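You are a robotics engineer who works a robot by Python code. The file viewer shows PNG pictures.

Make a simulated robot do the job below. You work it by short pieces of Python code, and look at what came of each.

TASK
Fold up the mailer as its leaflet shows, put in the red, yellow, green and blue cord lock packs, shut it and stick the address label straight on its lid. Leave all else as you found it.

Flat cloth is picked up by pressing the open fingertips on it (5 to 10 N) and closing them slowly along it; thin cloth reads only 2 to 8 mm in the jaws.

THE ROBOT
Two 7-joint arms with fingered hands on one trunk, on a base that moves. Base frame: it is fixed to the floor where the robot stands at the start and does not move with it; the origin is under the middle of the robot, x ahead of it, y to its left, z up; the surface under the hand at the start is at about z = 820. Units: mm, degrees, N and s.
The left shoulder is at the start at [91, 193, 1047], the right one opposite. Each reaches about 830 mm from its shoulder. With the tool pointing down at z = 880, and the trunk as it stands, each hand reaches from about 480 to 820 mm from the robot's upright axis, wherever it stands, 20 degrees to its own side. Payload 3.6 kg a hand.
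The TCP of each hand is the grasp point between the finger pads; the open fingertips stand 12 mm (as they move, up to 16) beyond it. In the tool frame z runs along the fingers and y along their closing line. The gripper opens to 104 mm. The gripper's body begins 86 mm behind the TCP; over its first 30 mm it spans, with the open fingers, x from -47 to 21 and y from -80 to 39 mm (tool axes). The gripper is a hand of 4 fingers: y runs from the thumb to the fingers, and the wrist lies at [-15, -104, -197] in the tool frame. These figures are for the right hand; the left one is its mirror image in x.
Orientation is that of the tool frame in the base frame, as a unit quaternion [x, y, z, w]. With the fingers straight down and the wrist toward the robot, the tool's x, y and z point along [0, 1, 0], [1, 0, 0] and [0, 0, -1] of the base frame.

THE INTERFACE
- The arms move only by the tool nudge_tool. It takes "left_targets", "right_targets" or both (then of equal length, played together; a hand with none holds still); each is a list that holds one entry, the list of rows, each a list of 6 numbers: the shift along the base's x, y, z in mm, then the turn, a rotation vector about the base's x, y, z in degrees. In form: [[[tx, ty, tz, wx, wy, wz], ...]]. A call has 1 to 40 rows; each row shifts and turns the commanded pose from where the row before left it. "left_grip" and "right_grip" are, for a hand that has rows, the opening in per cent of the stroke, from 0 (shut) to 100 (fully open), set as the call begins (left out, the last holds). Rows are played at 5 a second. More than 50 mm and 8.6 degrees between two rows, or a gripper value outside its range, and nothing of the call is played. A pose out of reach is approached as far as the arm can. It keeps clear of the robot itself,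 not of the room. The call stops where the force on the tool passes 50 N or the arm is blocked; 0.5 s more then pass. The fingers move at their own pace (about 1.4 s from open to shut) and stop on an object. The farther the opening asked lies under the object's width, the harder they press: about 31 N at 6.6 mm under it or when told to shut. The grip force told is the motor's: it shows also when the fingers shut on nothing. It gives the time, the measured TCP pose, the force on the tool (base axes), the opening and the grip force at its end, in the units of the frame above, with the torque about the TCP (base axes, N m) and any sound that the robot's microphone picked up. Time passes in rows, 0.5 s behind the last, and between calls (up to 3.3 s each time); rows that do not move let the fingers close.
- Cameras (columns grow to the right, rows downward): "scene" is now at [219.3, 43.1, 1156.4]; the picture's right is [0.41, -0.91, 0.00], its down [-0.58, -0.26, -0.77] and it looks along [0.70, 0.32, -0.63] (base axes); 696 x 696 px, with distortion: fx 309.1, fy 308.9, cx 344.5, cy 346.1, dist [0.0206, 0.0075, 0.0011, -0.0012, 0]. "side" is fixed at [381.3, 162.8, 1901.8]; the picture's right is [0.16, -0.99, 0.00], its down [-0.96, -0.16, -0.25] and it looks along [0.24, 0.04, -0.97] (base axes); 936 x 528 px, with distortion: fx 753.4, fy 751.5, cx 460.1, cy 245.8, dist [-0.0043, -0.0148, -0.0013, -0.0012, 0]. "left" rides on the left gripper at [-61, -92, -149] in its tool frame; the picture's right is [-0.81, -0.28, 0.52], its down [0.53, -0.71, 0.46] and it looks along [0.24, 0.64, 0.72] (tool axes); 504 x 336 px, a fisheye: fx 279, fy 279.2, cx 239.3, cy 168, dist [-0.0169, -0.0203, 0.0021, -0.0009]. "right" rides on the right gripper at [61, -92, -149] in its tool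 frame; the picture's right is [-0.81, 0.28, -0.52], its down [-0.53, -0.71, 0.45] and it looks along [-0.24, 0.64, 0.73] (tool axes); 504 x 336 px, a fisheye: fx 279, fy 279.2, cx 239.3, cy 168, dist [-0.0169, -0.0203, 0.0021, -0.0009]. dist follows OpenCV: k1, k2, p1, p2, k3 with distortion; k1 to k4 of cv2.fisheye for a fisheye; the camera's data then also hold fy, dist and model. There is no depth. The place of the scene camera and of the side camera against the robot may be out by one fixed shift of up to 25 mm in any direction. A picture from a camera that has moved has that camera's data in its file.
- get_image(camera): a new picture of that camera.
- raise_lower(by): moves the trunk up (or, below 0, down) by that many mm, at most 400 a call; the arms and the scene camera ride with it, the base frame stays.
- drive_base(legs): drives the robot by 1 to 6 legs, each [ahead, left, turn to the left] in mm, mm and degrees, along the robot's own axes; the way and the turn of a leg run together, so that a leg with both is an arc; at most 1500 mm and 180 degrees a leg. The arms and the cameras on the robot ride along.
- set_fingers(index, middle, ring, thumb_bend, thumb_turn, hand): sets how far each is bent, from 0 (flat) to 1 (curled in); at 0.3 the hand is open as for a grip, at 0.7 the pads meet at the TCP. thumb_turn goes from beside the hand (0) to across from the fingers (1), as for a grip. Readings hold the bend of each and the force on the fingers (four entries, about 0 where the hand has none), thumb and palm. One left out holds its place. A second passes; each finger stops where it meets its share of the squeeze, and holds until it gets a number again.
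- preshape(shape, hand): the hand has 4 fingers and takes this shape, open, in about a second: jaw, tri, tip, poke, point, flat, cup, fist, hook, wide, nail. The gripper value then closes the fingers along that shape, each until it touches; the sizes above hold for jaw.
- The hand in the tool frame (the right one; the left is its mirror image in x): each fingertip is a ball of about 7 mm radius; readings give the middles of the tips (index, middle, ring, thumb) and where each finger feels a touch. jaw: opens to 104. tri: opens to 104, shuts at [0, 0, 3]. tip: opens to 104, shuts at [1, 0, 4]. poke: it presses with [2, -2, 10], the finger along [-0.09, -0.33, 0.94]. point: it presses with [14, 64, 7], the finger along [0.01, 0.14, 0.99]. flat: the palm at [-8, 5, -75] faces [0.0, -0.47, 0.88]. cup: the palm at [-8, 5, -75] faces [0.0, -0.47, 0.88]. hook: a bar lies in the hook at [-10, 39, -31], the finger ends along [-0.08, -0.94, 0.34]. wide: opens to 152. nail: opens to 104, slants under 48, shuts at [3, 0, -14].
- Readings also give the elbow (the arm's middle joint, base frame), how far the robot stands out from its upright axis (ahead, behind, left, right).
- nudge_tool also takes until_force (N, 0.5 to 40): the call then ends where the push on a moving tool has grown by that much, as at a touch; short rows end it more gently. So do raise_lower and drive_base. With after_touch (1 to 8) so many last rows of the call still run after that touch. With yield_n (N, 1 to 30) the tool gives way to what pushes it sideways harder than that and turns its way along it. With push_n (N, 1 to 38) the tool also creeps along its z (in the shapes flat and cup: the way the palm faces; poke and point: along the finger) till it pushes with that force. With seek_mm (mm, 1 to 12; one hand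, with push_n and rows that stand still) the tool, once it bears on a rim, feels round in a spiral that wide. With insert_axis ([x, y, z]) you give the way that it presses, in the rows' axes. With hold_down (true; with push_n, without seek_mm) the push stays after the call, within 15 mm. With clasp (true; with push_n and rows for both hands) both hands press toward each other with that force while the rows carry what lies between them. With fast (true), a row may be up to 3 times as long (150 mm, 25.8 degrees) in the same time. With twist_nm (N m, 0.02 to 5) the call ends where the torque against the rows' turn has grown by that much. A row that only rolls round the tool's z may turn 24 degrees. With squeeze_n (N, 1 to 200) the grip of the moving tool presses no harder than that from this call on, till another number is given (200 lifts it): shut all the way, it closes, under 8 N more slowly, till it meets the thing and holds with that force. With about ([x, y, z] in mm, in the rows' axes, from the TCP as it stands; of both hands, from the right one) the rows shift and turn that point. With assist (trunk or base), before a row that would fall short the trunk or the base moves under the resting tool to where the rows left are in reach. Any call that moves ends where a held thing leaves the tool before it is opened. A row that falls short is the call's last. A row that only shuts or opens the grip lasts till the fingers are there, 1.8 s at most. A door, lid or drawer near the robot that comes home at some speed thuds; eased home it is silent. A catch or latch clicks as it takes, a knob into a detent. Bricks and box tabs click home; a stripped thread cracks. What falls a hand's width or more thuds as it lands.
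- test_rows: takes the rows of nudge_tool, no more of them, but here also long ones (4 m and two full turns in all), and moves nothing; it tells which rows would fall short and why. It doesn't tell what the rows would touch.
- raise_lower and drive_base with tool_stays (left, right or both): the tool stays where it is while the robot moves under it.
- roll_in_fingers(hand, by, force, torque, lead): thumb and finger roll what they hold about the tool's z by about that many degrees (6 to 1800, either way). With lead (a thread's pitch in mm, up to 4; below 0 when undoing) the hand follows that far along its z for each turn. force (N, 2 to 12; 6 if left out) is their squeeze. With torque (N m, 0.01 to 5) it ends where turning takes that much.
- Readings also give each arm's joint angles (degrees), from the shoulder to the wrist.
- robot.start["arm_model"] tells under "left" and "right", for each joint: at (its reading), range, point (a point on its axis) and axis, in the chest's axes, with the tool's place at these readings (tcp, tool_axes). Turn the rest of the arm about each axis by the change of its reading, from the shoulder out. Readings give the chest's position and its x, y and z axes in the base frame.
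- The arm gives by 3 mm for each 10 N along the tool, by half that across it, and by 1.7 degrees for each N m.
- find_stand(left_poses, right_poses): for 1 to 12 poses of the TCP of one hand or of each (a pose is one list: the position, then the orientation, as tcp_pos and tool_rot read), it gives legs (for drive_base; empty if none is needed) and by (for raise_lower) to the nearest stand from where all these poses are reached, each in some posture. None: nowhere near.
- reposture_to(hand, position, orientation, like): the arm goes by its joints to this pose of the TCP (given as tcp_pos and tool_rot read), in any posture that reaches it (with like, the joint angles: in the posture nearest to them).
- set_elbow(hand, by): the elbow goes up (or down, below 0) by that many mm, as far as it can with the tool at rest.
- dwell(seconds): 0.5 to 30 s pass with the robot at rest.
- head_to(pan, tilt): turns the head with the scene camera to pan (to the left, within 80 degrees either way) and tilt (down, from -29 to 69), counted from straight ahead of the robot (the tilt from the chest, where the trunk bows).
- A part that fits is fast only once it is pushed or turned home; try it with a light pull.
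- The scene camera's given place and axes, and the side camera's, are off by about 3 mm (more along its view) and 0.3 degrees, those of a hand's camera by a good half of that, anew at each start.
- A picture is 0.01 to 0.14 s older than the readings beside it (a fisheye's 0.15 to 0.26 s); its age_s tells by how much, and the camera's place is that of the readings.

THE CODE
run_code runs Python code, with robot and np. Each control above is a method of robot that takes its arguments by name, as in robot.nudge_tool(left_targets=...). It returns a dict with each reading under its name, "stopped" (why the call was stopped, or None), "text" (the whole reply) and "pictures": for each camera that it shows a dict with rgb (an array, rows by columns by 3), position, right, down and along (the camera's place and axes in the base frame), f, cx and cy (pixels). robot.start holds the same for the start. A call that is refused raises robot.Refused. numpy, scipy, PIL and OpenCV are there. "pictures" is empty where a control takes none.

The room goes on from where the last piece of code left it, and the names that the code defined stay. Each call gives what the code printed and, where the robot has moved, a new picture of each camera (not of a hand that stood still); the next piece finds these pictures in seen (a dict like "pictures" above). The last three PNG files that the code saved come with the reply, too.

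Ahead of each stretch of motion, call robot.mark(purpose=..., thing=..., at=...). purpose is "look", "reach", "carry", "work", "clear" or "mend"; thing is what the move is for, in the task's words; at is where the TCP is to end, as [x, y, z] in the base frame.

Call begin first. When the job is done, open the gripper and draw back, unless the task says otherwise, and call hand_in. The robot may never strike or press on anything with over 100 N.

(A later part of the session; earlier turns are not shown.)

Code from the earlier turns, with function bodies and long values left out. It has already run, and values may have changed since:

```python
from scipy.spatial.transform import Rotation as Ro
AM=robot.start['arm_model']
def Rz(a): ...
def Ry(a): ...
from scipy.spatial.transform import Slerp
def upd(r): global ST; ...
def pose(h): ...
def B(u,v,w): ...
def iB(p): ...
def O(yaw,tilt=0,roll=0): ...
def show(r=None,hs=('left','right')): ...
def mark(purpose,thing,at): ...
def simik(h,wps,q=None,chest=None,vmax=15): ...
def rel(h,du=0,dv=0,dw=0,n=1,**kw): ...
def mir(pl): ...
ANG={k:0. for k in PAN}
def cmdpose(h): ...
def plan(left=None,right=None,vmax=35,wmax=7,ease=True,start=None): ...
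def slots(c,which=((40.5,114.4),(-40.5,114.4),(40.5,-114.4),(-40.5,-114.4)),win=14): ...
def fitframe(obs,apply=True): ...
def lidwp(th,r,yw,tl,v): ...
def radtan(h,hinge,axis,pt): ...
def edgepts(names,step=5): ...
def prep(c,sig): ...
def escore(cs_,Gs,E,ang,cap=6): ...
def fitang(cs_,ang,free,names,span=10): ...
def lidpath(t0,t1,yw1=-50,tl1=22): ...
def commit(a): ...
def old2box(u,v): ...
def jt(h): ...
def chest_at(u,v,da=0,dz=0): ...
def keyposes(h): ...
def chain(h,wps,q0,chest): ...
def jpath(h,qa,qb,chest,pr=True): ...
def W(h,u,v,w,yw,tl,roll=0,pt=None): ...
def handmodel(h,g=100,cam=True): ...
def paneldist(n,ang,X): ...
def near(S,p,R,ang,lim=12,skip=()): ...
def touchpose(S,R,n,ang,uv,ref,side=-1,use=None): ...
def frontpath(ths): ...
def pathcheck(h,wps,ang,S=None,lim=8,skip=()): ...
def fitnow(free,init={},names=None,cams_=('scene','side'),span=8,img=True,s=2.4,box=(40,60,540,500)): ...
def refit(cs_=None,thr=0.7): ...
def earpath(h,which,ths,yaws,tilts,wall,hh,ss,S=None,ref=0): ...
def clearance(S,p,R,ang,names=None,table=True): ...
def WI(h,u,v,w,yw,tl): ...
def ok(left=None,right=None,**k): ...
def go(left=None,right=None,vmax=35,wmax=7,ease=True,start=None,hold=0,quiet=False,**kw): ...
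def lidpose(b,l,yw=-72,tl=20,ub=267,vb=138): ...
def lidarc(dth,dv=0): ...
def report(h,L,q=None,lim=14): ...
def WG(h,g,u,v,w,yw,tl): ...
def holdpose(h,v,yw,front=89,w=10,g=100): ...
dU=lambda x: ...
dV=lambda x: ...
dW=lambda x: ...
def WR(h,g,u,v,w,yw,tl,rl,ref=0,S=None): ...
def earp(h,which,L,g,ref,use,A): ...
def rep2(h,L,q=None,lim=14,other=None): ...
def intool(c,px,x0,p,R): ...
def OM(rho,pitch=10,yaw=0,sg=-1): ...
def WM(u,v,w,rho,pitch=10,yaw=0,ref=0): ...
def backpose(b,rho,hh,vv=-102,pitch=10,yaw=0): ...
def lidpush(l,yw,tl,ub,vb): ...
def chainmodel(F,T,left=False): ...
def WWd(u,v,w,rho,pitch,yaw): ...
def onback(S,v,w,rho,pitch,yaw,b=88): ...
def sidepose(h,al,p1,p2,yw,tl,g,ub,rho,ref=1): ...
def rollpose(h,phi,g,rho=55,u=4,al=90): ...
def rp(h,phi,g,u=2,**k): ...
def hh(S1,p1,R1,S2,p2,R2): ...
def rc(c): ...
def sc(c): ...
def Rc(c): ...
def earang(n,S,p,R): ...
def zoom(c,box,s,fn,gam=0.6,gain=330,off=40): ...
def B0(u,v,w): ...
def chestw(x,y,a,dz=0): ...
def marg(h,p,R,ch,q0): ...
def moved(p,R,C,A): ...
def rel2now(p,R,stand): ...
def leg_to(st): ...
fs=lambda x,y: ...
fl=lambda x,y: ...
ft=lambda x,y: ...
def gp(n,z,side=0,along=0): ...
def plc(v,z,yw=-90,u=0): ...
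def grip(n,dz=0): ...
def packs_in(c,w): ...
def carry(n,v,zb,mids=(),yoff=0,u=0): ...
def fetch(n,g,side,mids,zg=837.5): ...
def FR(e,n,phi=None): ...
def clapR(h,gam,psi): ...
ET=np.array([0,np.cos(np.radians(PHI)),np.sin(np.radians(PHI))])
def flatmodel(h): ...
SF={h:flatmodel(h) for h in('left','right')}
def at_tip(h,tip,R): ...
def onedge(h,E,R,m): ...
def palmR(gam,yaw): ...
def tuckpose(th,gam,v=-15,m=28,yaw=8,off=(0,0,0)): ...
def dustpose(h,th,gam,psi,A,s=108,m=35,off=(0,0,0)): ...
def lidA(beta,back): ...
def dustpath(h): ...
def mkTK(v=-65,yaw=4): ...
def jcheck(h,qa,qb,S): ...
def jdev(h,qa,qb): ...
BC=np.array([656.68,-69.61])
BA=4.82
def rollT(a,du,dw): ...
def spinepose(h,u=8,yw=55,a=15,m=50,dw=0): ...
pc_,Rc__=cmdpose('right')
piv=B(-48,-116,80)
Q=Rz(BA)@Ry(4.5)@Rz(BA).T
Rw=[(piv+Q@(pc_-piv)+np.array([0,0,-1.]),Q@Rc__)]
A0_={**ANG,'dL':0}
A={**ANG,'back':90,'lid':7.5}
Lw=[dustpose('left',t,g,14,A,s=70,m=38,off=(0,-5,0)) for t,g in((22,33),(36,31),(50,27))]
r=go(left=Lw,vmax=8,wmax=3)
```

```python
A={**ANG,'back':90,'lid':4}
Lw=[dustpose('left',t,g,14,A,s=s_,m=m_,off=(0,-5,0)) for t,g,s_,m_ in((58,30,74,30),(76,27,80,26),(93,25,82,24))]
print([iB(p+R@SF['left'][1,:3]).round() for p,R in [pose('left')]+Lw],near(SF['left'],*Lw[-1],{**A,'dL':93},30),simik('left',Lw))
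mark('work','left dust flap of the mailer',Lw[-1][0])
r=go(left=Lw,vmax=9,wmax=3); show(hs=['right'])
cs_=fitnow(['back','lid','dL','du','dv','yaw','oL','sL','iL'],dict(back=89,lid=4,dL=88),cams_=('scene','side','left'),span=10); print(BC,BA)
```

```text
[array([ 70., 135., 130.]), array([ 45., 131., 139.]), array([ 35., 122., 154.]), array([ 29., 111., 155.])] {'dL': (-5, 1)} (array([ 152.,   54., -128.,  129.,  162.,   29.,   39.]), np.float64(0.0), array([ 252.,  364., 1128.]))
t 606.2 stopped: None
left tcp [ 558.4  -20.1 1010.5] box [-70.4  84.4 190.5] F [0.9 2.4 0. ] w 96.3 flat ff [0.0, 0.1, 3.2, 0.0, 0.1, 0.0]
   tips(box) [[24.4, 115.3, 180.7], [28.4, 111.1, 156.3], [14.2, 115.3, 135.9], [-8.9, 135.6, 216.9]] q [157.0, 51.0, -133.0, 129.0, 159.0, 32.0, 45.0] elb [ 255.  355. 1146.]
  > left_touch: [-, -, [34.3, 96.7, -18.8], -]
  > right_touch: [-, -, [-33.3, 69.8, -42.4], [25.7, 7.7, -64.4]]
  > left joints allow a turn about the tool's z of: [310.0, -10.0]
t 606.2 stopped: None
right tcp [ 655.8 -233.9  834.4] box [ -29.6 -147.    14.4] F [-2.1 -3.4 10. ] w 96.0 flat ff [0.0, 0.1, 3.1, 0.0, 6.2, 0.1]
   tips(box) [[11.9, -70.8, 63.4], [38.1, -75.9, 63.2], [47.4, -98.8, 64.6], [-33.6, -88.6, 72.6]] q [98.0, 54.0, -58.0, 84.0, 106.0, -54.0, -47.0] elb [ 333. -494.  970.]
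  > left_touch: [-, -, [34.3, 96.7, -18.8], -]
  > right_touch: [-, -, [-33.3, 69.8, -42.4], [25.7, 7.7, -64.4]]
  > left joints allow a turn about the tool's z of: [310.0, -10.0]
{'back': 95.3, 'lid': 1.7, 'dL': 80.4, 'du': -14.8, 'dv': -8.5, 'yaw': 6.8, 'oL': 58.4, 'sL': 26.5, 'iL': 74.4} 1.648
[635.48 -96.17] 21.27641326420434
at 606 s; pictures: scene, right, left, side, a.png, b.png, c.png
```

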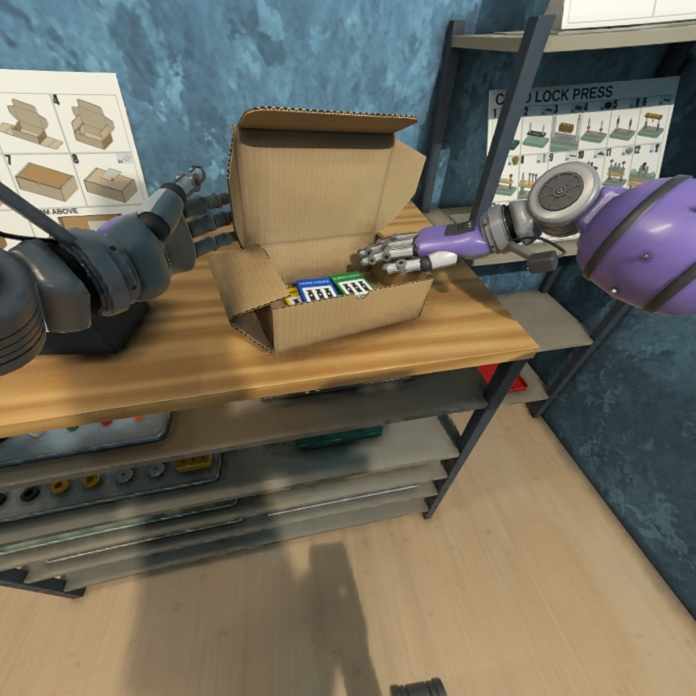

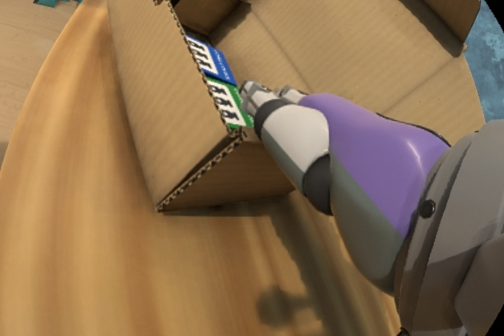

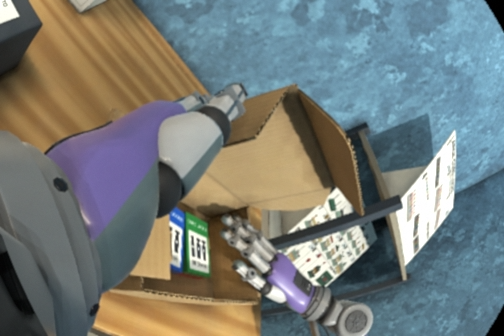

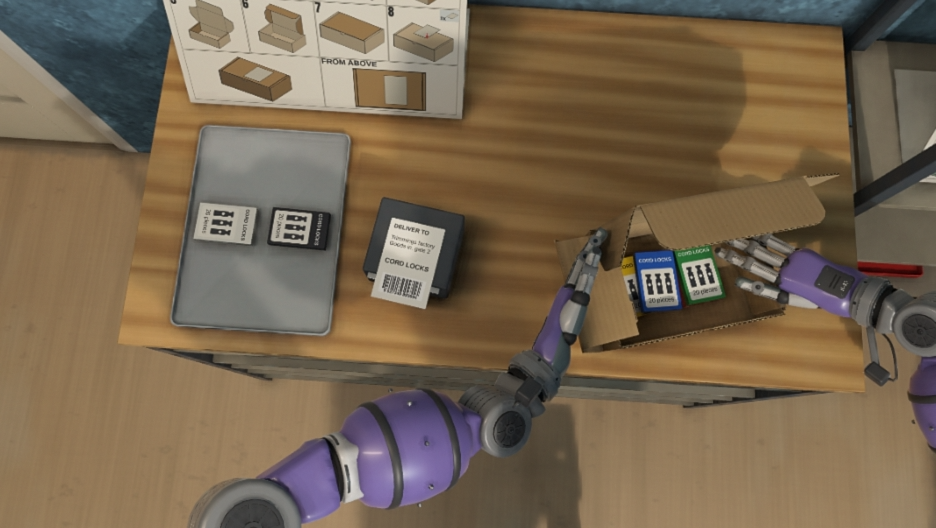

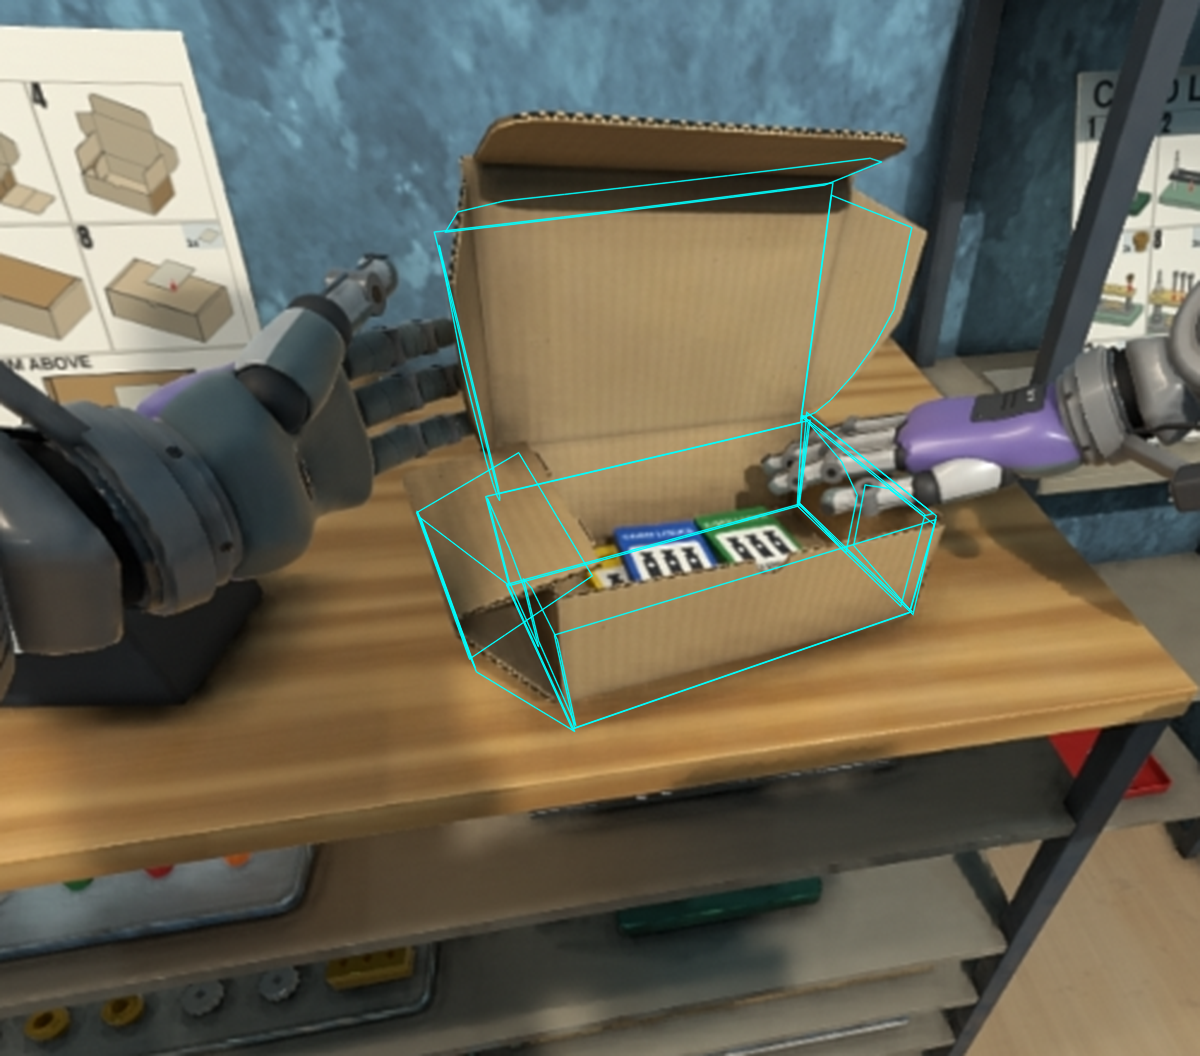

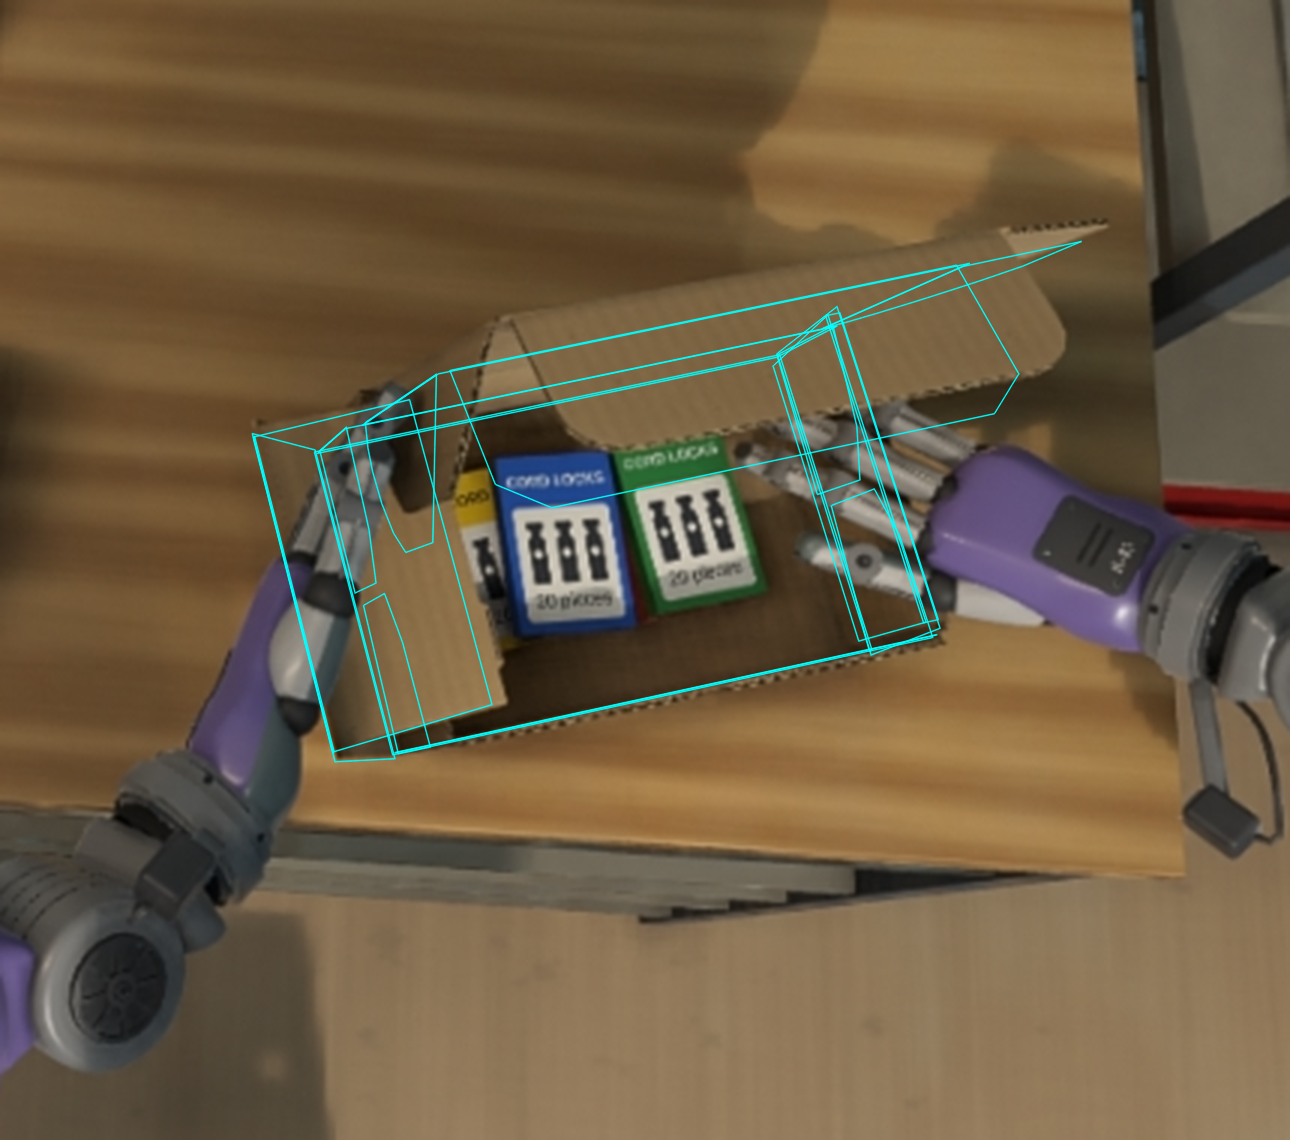

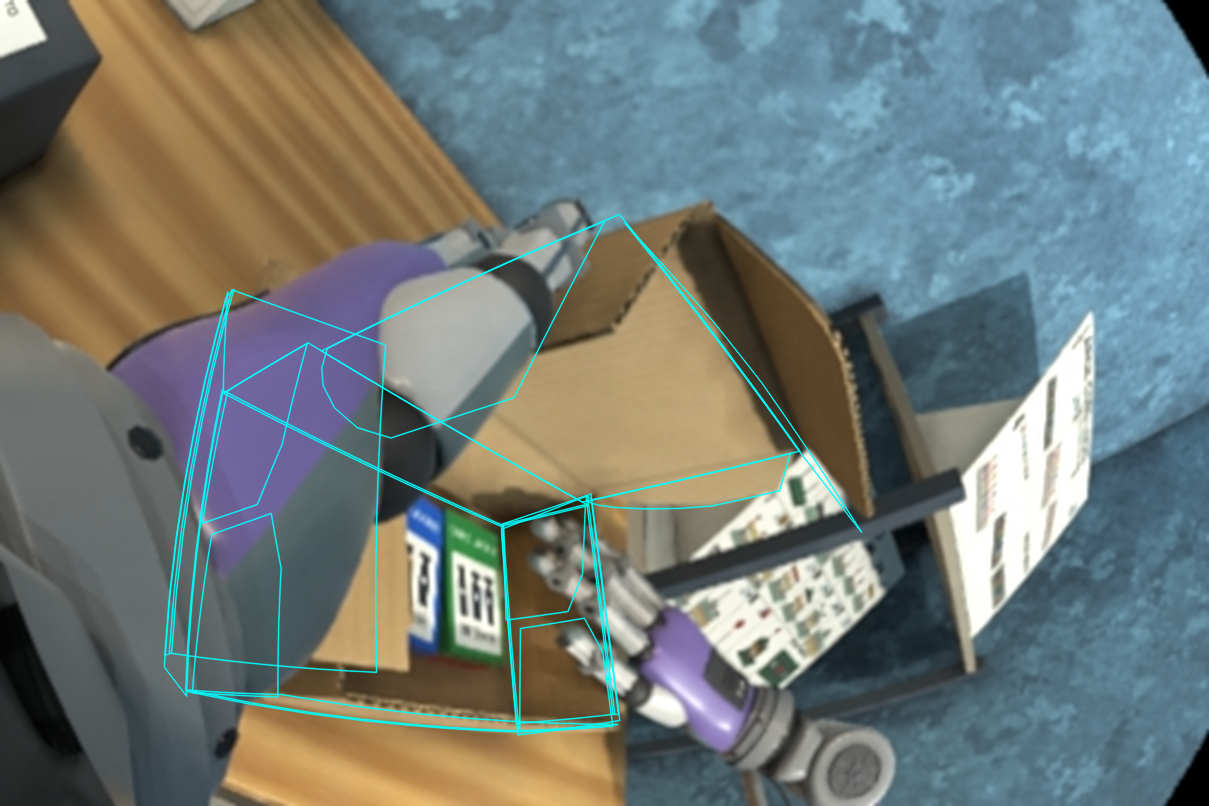

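```python
BC=np.array([637.,-93.]); BA=20.
ANG.update(back=84,lid=4,tuck=63,dL=40,dR=0,oL=52,sL=54,iL=54)
print(AM['left'].keys() if isinstance(AM['left'],dict) else type(AM['left']))
try: print([j['range'] for j in AM['left']['joints']])
except Exception as e: print(AM['left'])
pl_,Rl_=pose('left'); t0_=iB(pl_+Rl_@SF['left'][1,:3]); print(t0_.round(), (Rz(BA).T@Rl_@ET).round(2))
pJ,RJ=B(-14,150,175),O(-82,18)
def sl(Ra,Rb,t): return Slerp([0,1],Ro.from_matrix([Ra,Rb]))(t).as_matrix()
Lw=[at_tip('left',B(t0_[0]+10,t0_[1]+28,150),sl(Rl_,clapR('left',35,14),0.6)),at_tip('left',B(t0_[0]+12,t0_[1]+66,150),clapR('left',38,14))]
Lw+=[at_tip('left',B(20,175,158),sl(Lw[-1][1],RJ,0.35)),at_tip('left',B(-2,120,164),sl(Lw[-1][1],RJ,0.7)),(pJ,RJ)]
for i in range(len(Lw)): print(iB(Lw[i][0]+Lw[i][1]@SF['left'][1,:3]).round(),simik('left',Lw[:i+1]),near(SF['left'],*Lw[i],ANG,25))
print(Ro.from_matrix(RJ@Lw[1][1].T).magnitude()*57.3)
print(simik('left',Lw+[(B(-6,117,30),O(-89,0))]))
print(robot.test_rows(**plan(Lw,None,30,7))['text'][-600:])
```

```text
dict_keys(['at', 'range', 'point', 'axis', 'slides', 'tcp', 'tool_axes'])
{'at': [22.39, 87.46, 78.21, 119.05, 103.0, -115.17, 29.59], 'range': [[-66.0, 170.0], [-23.0, 147.0], [-147.0, 147.0], [2.0, 144.0], [-164.0, 164.0], [-115.0, 115.0], [-172.0, 172.0]], 'point': [[20.0, 124.6, 0.0], [20.0, 192.6, 0.0], [21.6, 286.1, -3.8], [19.9, 505.6, 15.8], [2.2, 490.4, 109.6], [-30.9, 402.9, 281.7], [21.6, 402.9, 265.1]], 'axis': [[0.0, -1.0, 0.0], [0.9246, 0.0, 0.3809], [-0.0169, -0.999, 0.041], [0.9828, -0.0091, 0.1842], [0.1688, 0.4472, -0.8784], [-0.1485, -0.8694, -0.4712], [-0.9537, -0.0001, 0.3009]], 'slides': [False, False, False, False, False, False, False], 'tcp': [168.7, 387.9, 181.7], 'tool_axes': [[0.0, 1.0, 0.0003], [0.8142, -0.0001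, 0.5806], [0.5806, 0.0003, -0.8142]]}
[ 52. 112. 155.] [ 0.84 -0.5  -0.22]
[ 62. 140. 150.] (array([ 148.,   62., -125.,  127.,  154.,   20.,   42.]), np.float64(0.0), array([ 223.,  388., 1101.])) {'dL': (-7, 0)}
[ 64. 178. 150.] (array([125.,  74., -99., 123., 121.,   1.,  67.]), np.float64(0.0), array([ 174.,  411., 1047.])) {'dL': (18, 1)}
[ 20. 175. 158.] (array([ 59.,  63., -19., 120., 112., -38.,  29.]), np.float64(0.0), array([149., 390., 926.])) {'dL': (22, 1)}
[ -2. 120. 164.] (array([ 72.,  48., -19., 113.,  98., -65.,   3.]), np.float64(0.0), array([219., 347., 894.])) {}
[ 10.  58. 226.] (array([104.,  40., -39.,  97.,  94., -76., -18.]), np.float64(0.0), array([313., 317., 980.])) {'tuck': (14, 18)}
112.78367957812381
(array([106.,  33., -62.,  86.,  89., -73., -28.]), np.float64(0.0), array([340., 281., 976.]))
every row is in reach
left fingertips at the last pose, as now bent (base frame): [[602.0, -36.0, 1049.0], [626.0, -36.0, 1047.0], [642.0, -16.0, 1049.0], [556.0, -11.0, 1059.0]]
at 606 s; pictures: scene, side
```

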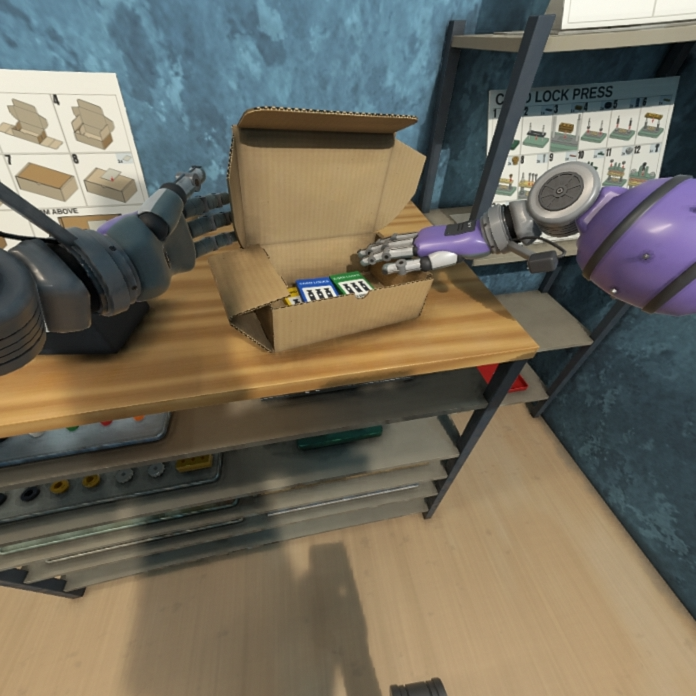

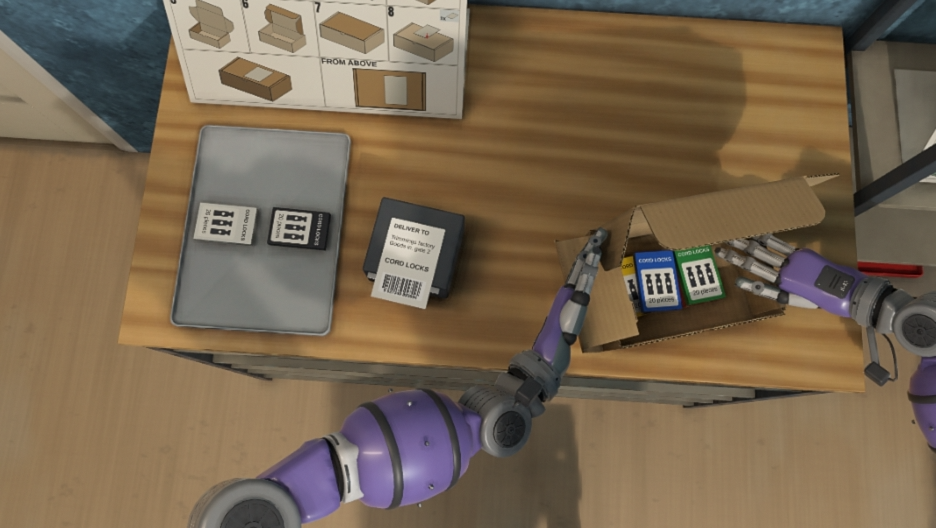

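```python
pJ,RJ=B(-18,165,128),O(-82,12)
Lw=Lw[:1]+[at_tip('left',B(58,176,150),clapR('left',40,16))]
Lw+=[at_tip('left',B(16,170,150),sl(Lw[-1][1],RJ,0.35))]
mark('clear','left dust flap of the mailer',Lw[-1][0])
r=go(left=[(*w_,v_) for w_,v_ in zip(Lw,(10,16,28))],vmax=25,wmax=6); show(hs=['right'])
cs_=fitnow(['back','lid','dL','du','dv','yaw','oL','sL','iL'],{},cams_=('scene','side','left'),span=10); print(BC,BA)
```

```text
t 610.9 stopped: None
left tcp [486.9  69.6 961.1] box [-85.4 204.1 141.1] F [0.  0.3 0.1] w 96.3 flat ff [0.0, 0.0, 0.0, 0.0, 0.0, 0.0]
   tips(box) [[3.9, 173.0, 174.2], [16.7, 171.2, 152.7], [19.2, 185.8, 133.6], [-28.7, 203.1, 203.5]] q [95.0, 76.0, -63.0, 118.0, 137.0, -28.0, 12.0] elb [ 154.  414. 1010.]
  > right_touch: [-, -, [-33.9, 68.8, -45.7], [24.6, 14.3, -63.8]]
  > left joints allow a turn about the tool's z of: [170.0, -180.0]
t 610.9 stopped: None
right tcp [ 654.3 -232.2  834.6] box [ -31.4 -136.7   14.6] F [ 1.5  3.4 10.3] w 96.0 flat ff [0.1, 0.1, 0.8, 0.0, 9.8, 0.0]
   tips(box) [[18.2, -64.9, 62.7], [43.8, -72.7, 62.3], [50.4, -95.0, 65.2], [-32.1, -76.4, 72.1]] q [98.0, 54.0, -58.0, 84.0, 105.0, -54.0, -46.0] elb [ 336. -495.  971.]
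  > right_touch: [-, -, [-33.9, 68.8, -45.7], [24.6, 14.3, -63.8]]
  > left joints allow a turn about the tool's z of: [170.0, -180.0]
{'back': 90.0, 'lid': -0.8, 'dL': 36.2, 'du': -0.6, 'dv': -3.3, 'yaw': -0.7, 'oL': 52.7, 'sL': 33.2, 'iL': 81.8} 1.93
[637.59 -96.25] 19.344355614965504
at 611 s; pictures: scene, left, side, a.png, b.png, c.png
```

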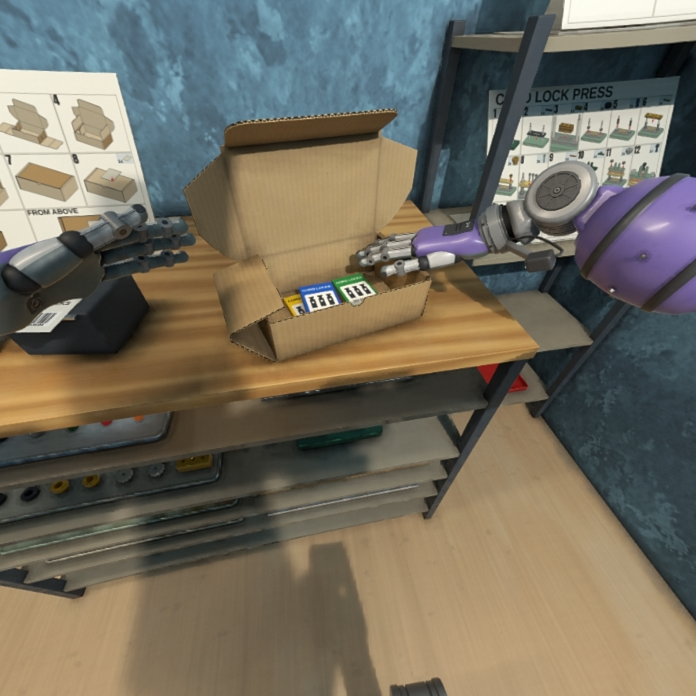

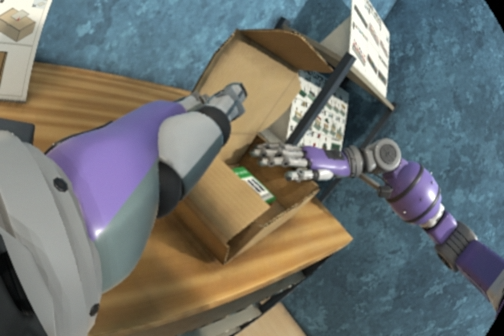

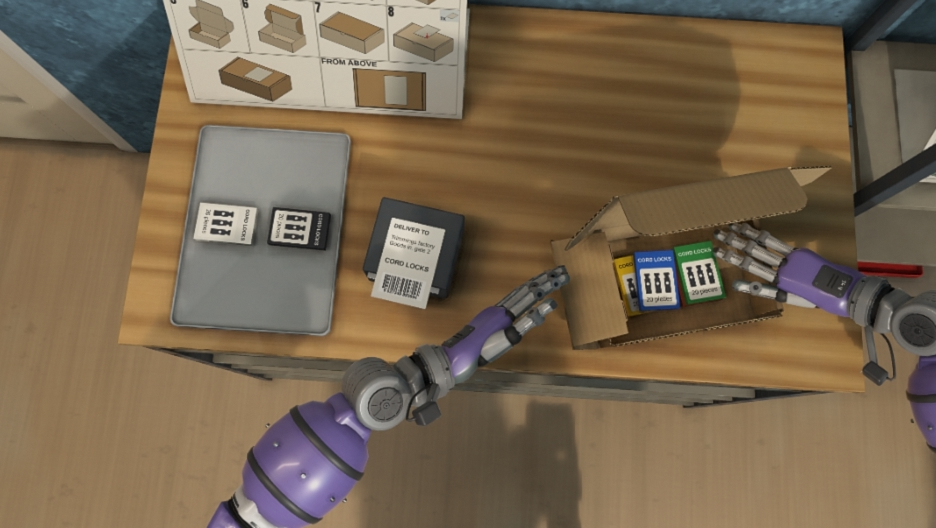

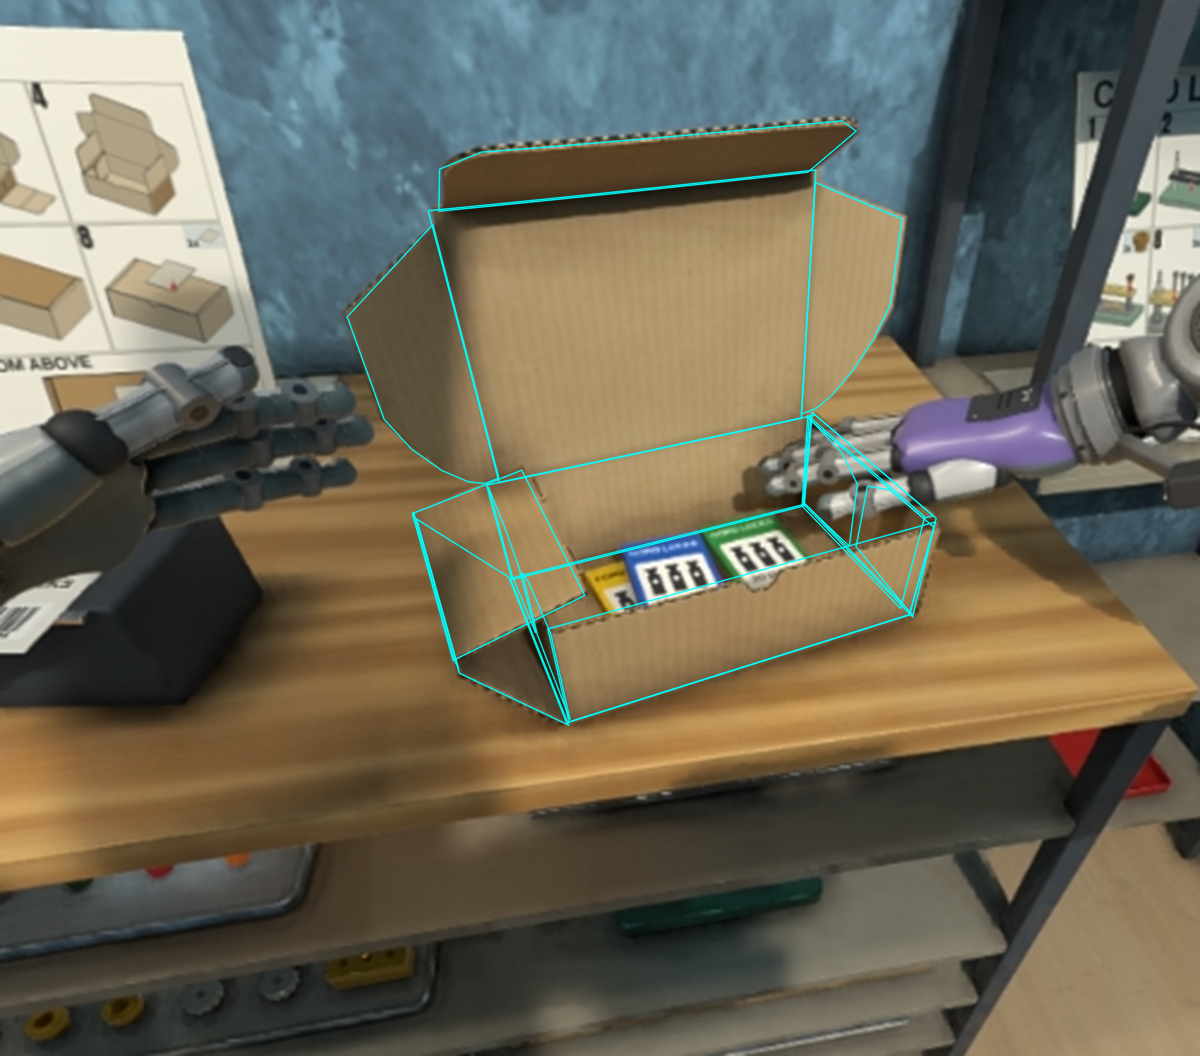

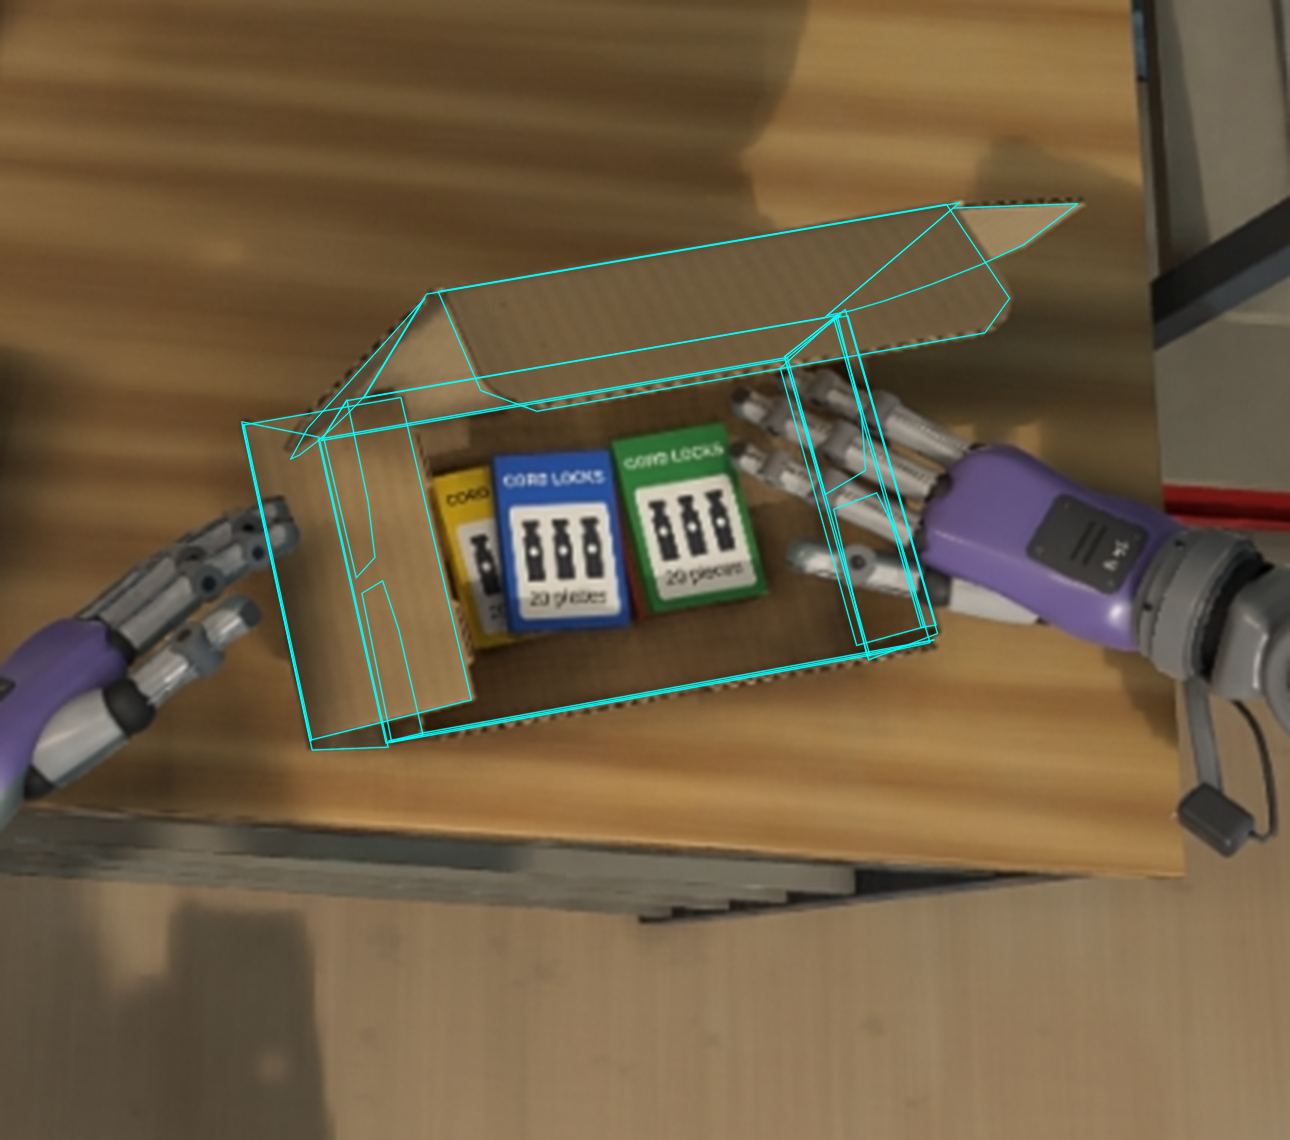

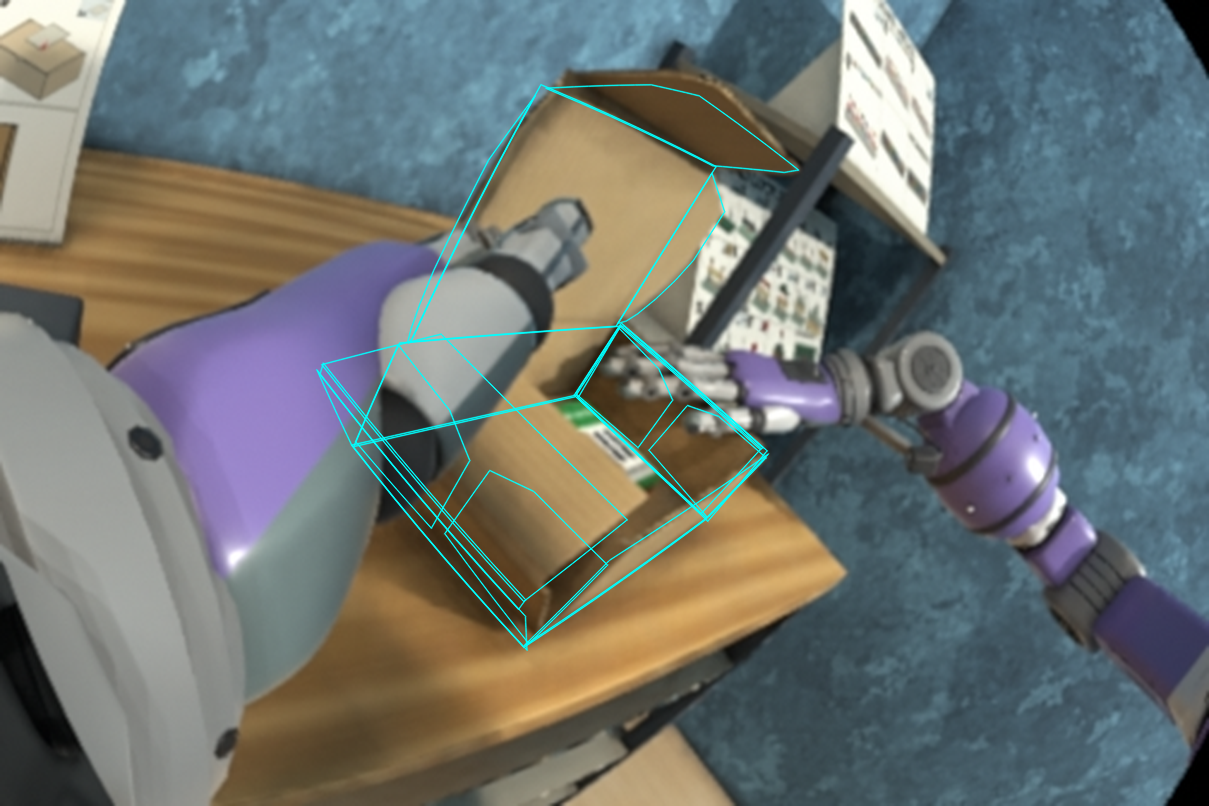

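```python
ANG.update(back=88,lid=1,sL=57,iL=57)
UB=-8
L=[rp('left',ph_,g_,u=UB) for ph_,g_ in((105,60),(116,60),(128,48),(141,48),(150,36),(157,36))]
q=report('left',L,q=np.array([104,40,-39,97,94,-76,-18.]),lim=14)
S60=handmodel('left',60)
def thumbat(u,v,w,yw,tl,S): R=O(yw,tl); return B(u,v,w)-R@S[3,:3],R
for al,v_,w_,tl in ((53,176,58,32),(53,168,52,32),(65,153,52,27),(78,141,52,20),(90,129.5,54,12)):
    p,R=thumbat(UB-11,v_,w_,-84,tl,S60); a={**ANG,'oL':al}
    print(al,iB(p+S60[[0,1,3],:3]@R.T).round().tolist(),near(S60,p,R,a,16),simik('left',[(p,R)],q=np.array([104,40,-39,97,94,-76,-18.])))
p,R=B(-12,117,30),O(-89,0); print(near(handmodel('left',10),p,R,{**ANG,'oL':90,'sL':90,'iL':90},20))
```

```text
(90, 52.5, 52.5) [-25, 58, 76] [-8, 59, 75] [-24, 134, 63] 8.0 [103, 34, -54, 93, 89, -69, -22] 0.0 [331. 287. 963.] {'eFL': (8, 3), 'oL': (7, 3), 'sL': (10, 22), 'iL': (0, 1)}
(90, 58.0, 58.0) [-25, 61, 65] [-8, 61, 64] [-23, 137, 57] 8.0 [104, 33, -56, 91, 89, -71, -23] 0.0 [336. 283. 968.] {'eFL': (11, 3), 'oL': (9, 3), 'sL': (13, 23), 'iL': (0, 1)}
(90, 64.0, 64.0) [-25, 65, 54] [-8, 65, 53] [-22, 129, 50] 8.0 [105, 32, -58, 90, 88, -72, -23] 0.0 [341. 278. 971.] {'eFL': (3, 3), 'oL': (2, 3), 'sL': (8, 23), 'iL': (0, 1)}
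(90, 70.5, 70.5) [-25, 72, 43] [-8, 72, 42] [-22, 136, 41] 8.0 [106, 32, -59, 90, 87, -72, -23] 0.0 [340. 279. 972.] {'eFL': (10, 3), 'oL': (9, 3), 'iL': (0, 1)}
(90, 75.0, 75.0) [-25, 78, 36] [-8, 78, 36] [-22, 130, 36] 8.0 [106, 32, -61, 89, 87, -73, -22] 0.0 [342. 277. 974.] {'eFL': (4, 3), 'oL': (3, 3), 'iL': (0, 1)}
(90, 78.5, 78.5) [-25, 83, 32] [-8, 84, 32] [-22, 136, 32] 8.0 [106, 33, -61, 90, 87, -72, -23] 0.0 [339. 281. 974.] {'eFL': (10, 3), 'oL': (8, 3), 'iL': (0, 1)}
53 [[-18.0, 110.0, 98.0], [-1.0, 111.0, 98.0], [-19.0, 176.0, 58.0]] {'dL': (14, 21), 'oL': (3, 3), 'sL': (3, 3), 'iL': (8, 1)} (array([ 81.,  41., -32., 100.,  99., -59., -38.]), np.float64(0.0), array([262., 322., 899.]))
53 [[-18.0, 102.0, 92.0], [-1.0, 103.0, 92.0], [-19.0, 168.0, 52.0]] {'dL': (15, 21), 'oL': (0, 3), 'sL': (1, 22), 'iL': (0, 1)} (array([ 81.,  40., -33.,  99.,  98., -58., -38.]), np.float64(0.0), array([265., 317., 896.]))
65 [[-18.0, 84.0, 86.0], [-1.0, 85.0, 86.0], [-19.0, 153.0, 52.0]] {'dL': (14, 31), 'oL': (1, 3), 'sL': (4, 23), 'iL': (0, 1)} (array([ 87.,  39., -39.,  98.,  94., -59., -33.]), np.float64(0.0), array([284., 311., 911.]))
78 [[-18.0, 68.0, 77.0], [-0.0, 69.0, 77.0], [-19.0, 141.0, 52.0]] {'eFL': (15, 3), 'dL': (15, 32), 'oL': (2, 3), 'sL': (7, 23), 'iL': (0, 1)} (array([ 94.,  37., -46.,  96.,  90., -62., -27.]), np.float64(0.0), array([306., 301., 931.]))
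90 [[-17.0, 54.0, 69.0], [-0.0, 55.0, 68.0], [-19.0, 130.0, 54.0]] {'eFL': (3, 3), 'oL': (2, 3), 'sL': (8, 23), 'iL': (4, 1)} (array([101.,  34., -53.,  93.,  87., -66., -22.]), np.float64(0.0), array([329., 286., 956.]))
{'base': (17, 1), 'eFL': (4, 3), 'eBL': (6, 2), 'dL': (7, 33), 'oL': (2, 3), 'iL': (-1, 1), 'table': (19, 1)}
at 611 s; pictures: none, as the robot has not moved
```

```python
print(near(handmodel('left',100),*pose('left'),ANG,40))
Lw=[thumbat(-40,215,96,-76,30,S60),thumbat(-27,184,63,-84,32,S60)]
Lw2=[thumbat(-26,v_,w_,-84,tl,S60) for v_,w_,tl in((168,53,32),(153,52,27),(141,52,20),(130.5,54,12))]
pathcheck('left',Lw,ANG,S60,12); print(simik('left',Lw+Lw2))
mark('mend','left wall of the mailer',Lw2[-1][0])
r=upd(robot.preshape(shape='jaw',hand='left'))
r=go(left=[(*Lw[0],30),(*Lw[1],20)]+[(*w_,9) for w_ in Lw2],vmax=30,wmax=6,left_grip=60); show(hs=['right'])
cs_=fitnow(['back','front','du','dv','yaw','oL','sL','iL'],dict(oL=88,sL=57,iL=57),cams_=('scene','side','left'),span=6); print(BC,BA)
```

```text
{}
left near: {'oL': (10, 3, 0.95), 'sL': (10, 3, 0.95)}
(array([ 97.,  32., -47.,  95.,  83., -70., -21.]), np.float64(0.0), array([327., 279., 938.]))
t 617.9 stopped: None
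left tcp [585.1 -17.2 888.3] box [-23.3  92.   68.3] F [-0.5  4.2  4.5] w 63.4 jaw ff [1.5, 6.2, 0.0, 0.0, 6.4, 0.0]
   tips(box) [[-25.9, 56.4, 72.0], [-8.8, 56.0, 73.9], [7.1, 61.2, 75.6], [-27.7, 131.4, 56.9]] q [114.0, 40.0, -74.0, 95.0, 98.0, -53.0, -21.0] elb [ 324.  311. 1011.]
  > left_touch: [[-6.1, 32.9, 9.5], [14.8, 37.2, 11.5], -, [-0.9, -34.8, 4.4]]
  > right_touch: [-, -, -, [25.8, 7.3, -64.6]]
  > left joints allow a turn about the tool's z of: [140.0, -190.0]
t 617.9 stopped: None
right tcp [ 656.3 -234.4  834.4] box [ -28.1 -136.6   14.4] F [ 2.1 -1.   9.6] w 96.0 flat ff [0.0, 0.0, 0.2, 0.1, 9.4, 0.1]
   tips(box) [[21.0, -64.3, 62.4], [46.6, -71.8, 61.7], [53.8, -94.0, 64.2], [-28.7, -76.1, 72.6]] q [98.0, 54.0, -58.0, 83.0, 106.0, -54.0, -46.0] elb [ 335. -492.  971.]
  > left_touch: [[-6.1, 32.9, 9.5], [14.8, 37.2, 11.5], -, [-0.9, -34.8, 4.4]]
  > right_touch: [-, -, -, [25.8, 7.3, -64.6]]
  > left joints allow a turn about the tool's z of: [140.0, -190.0]
{'back': 88.3, 'front': 86.1, 'du': -0.8, 'dv': -1.9, 'yaw': -1.4, 'oL': 85.1, 'sL': 11.7, 'iL': 94.3} 1.929
[637.42 -98.27] 17.926798716515393
at 618 s; pictures: scene, left, side, a.png, b.png, c.png
```

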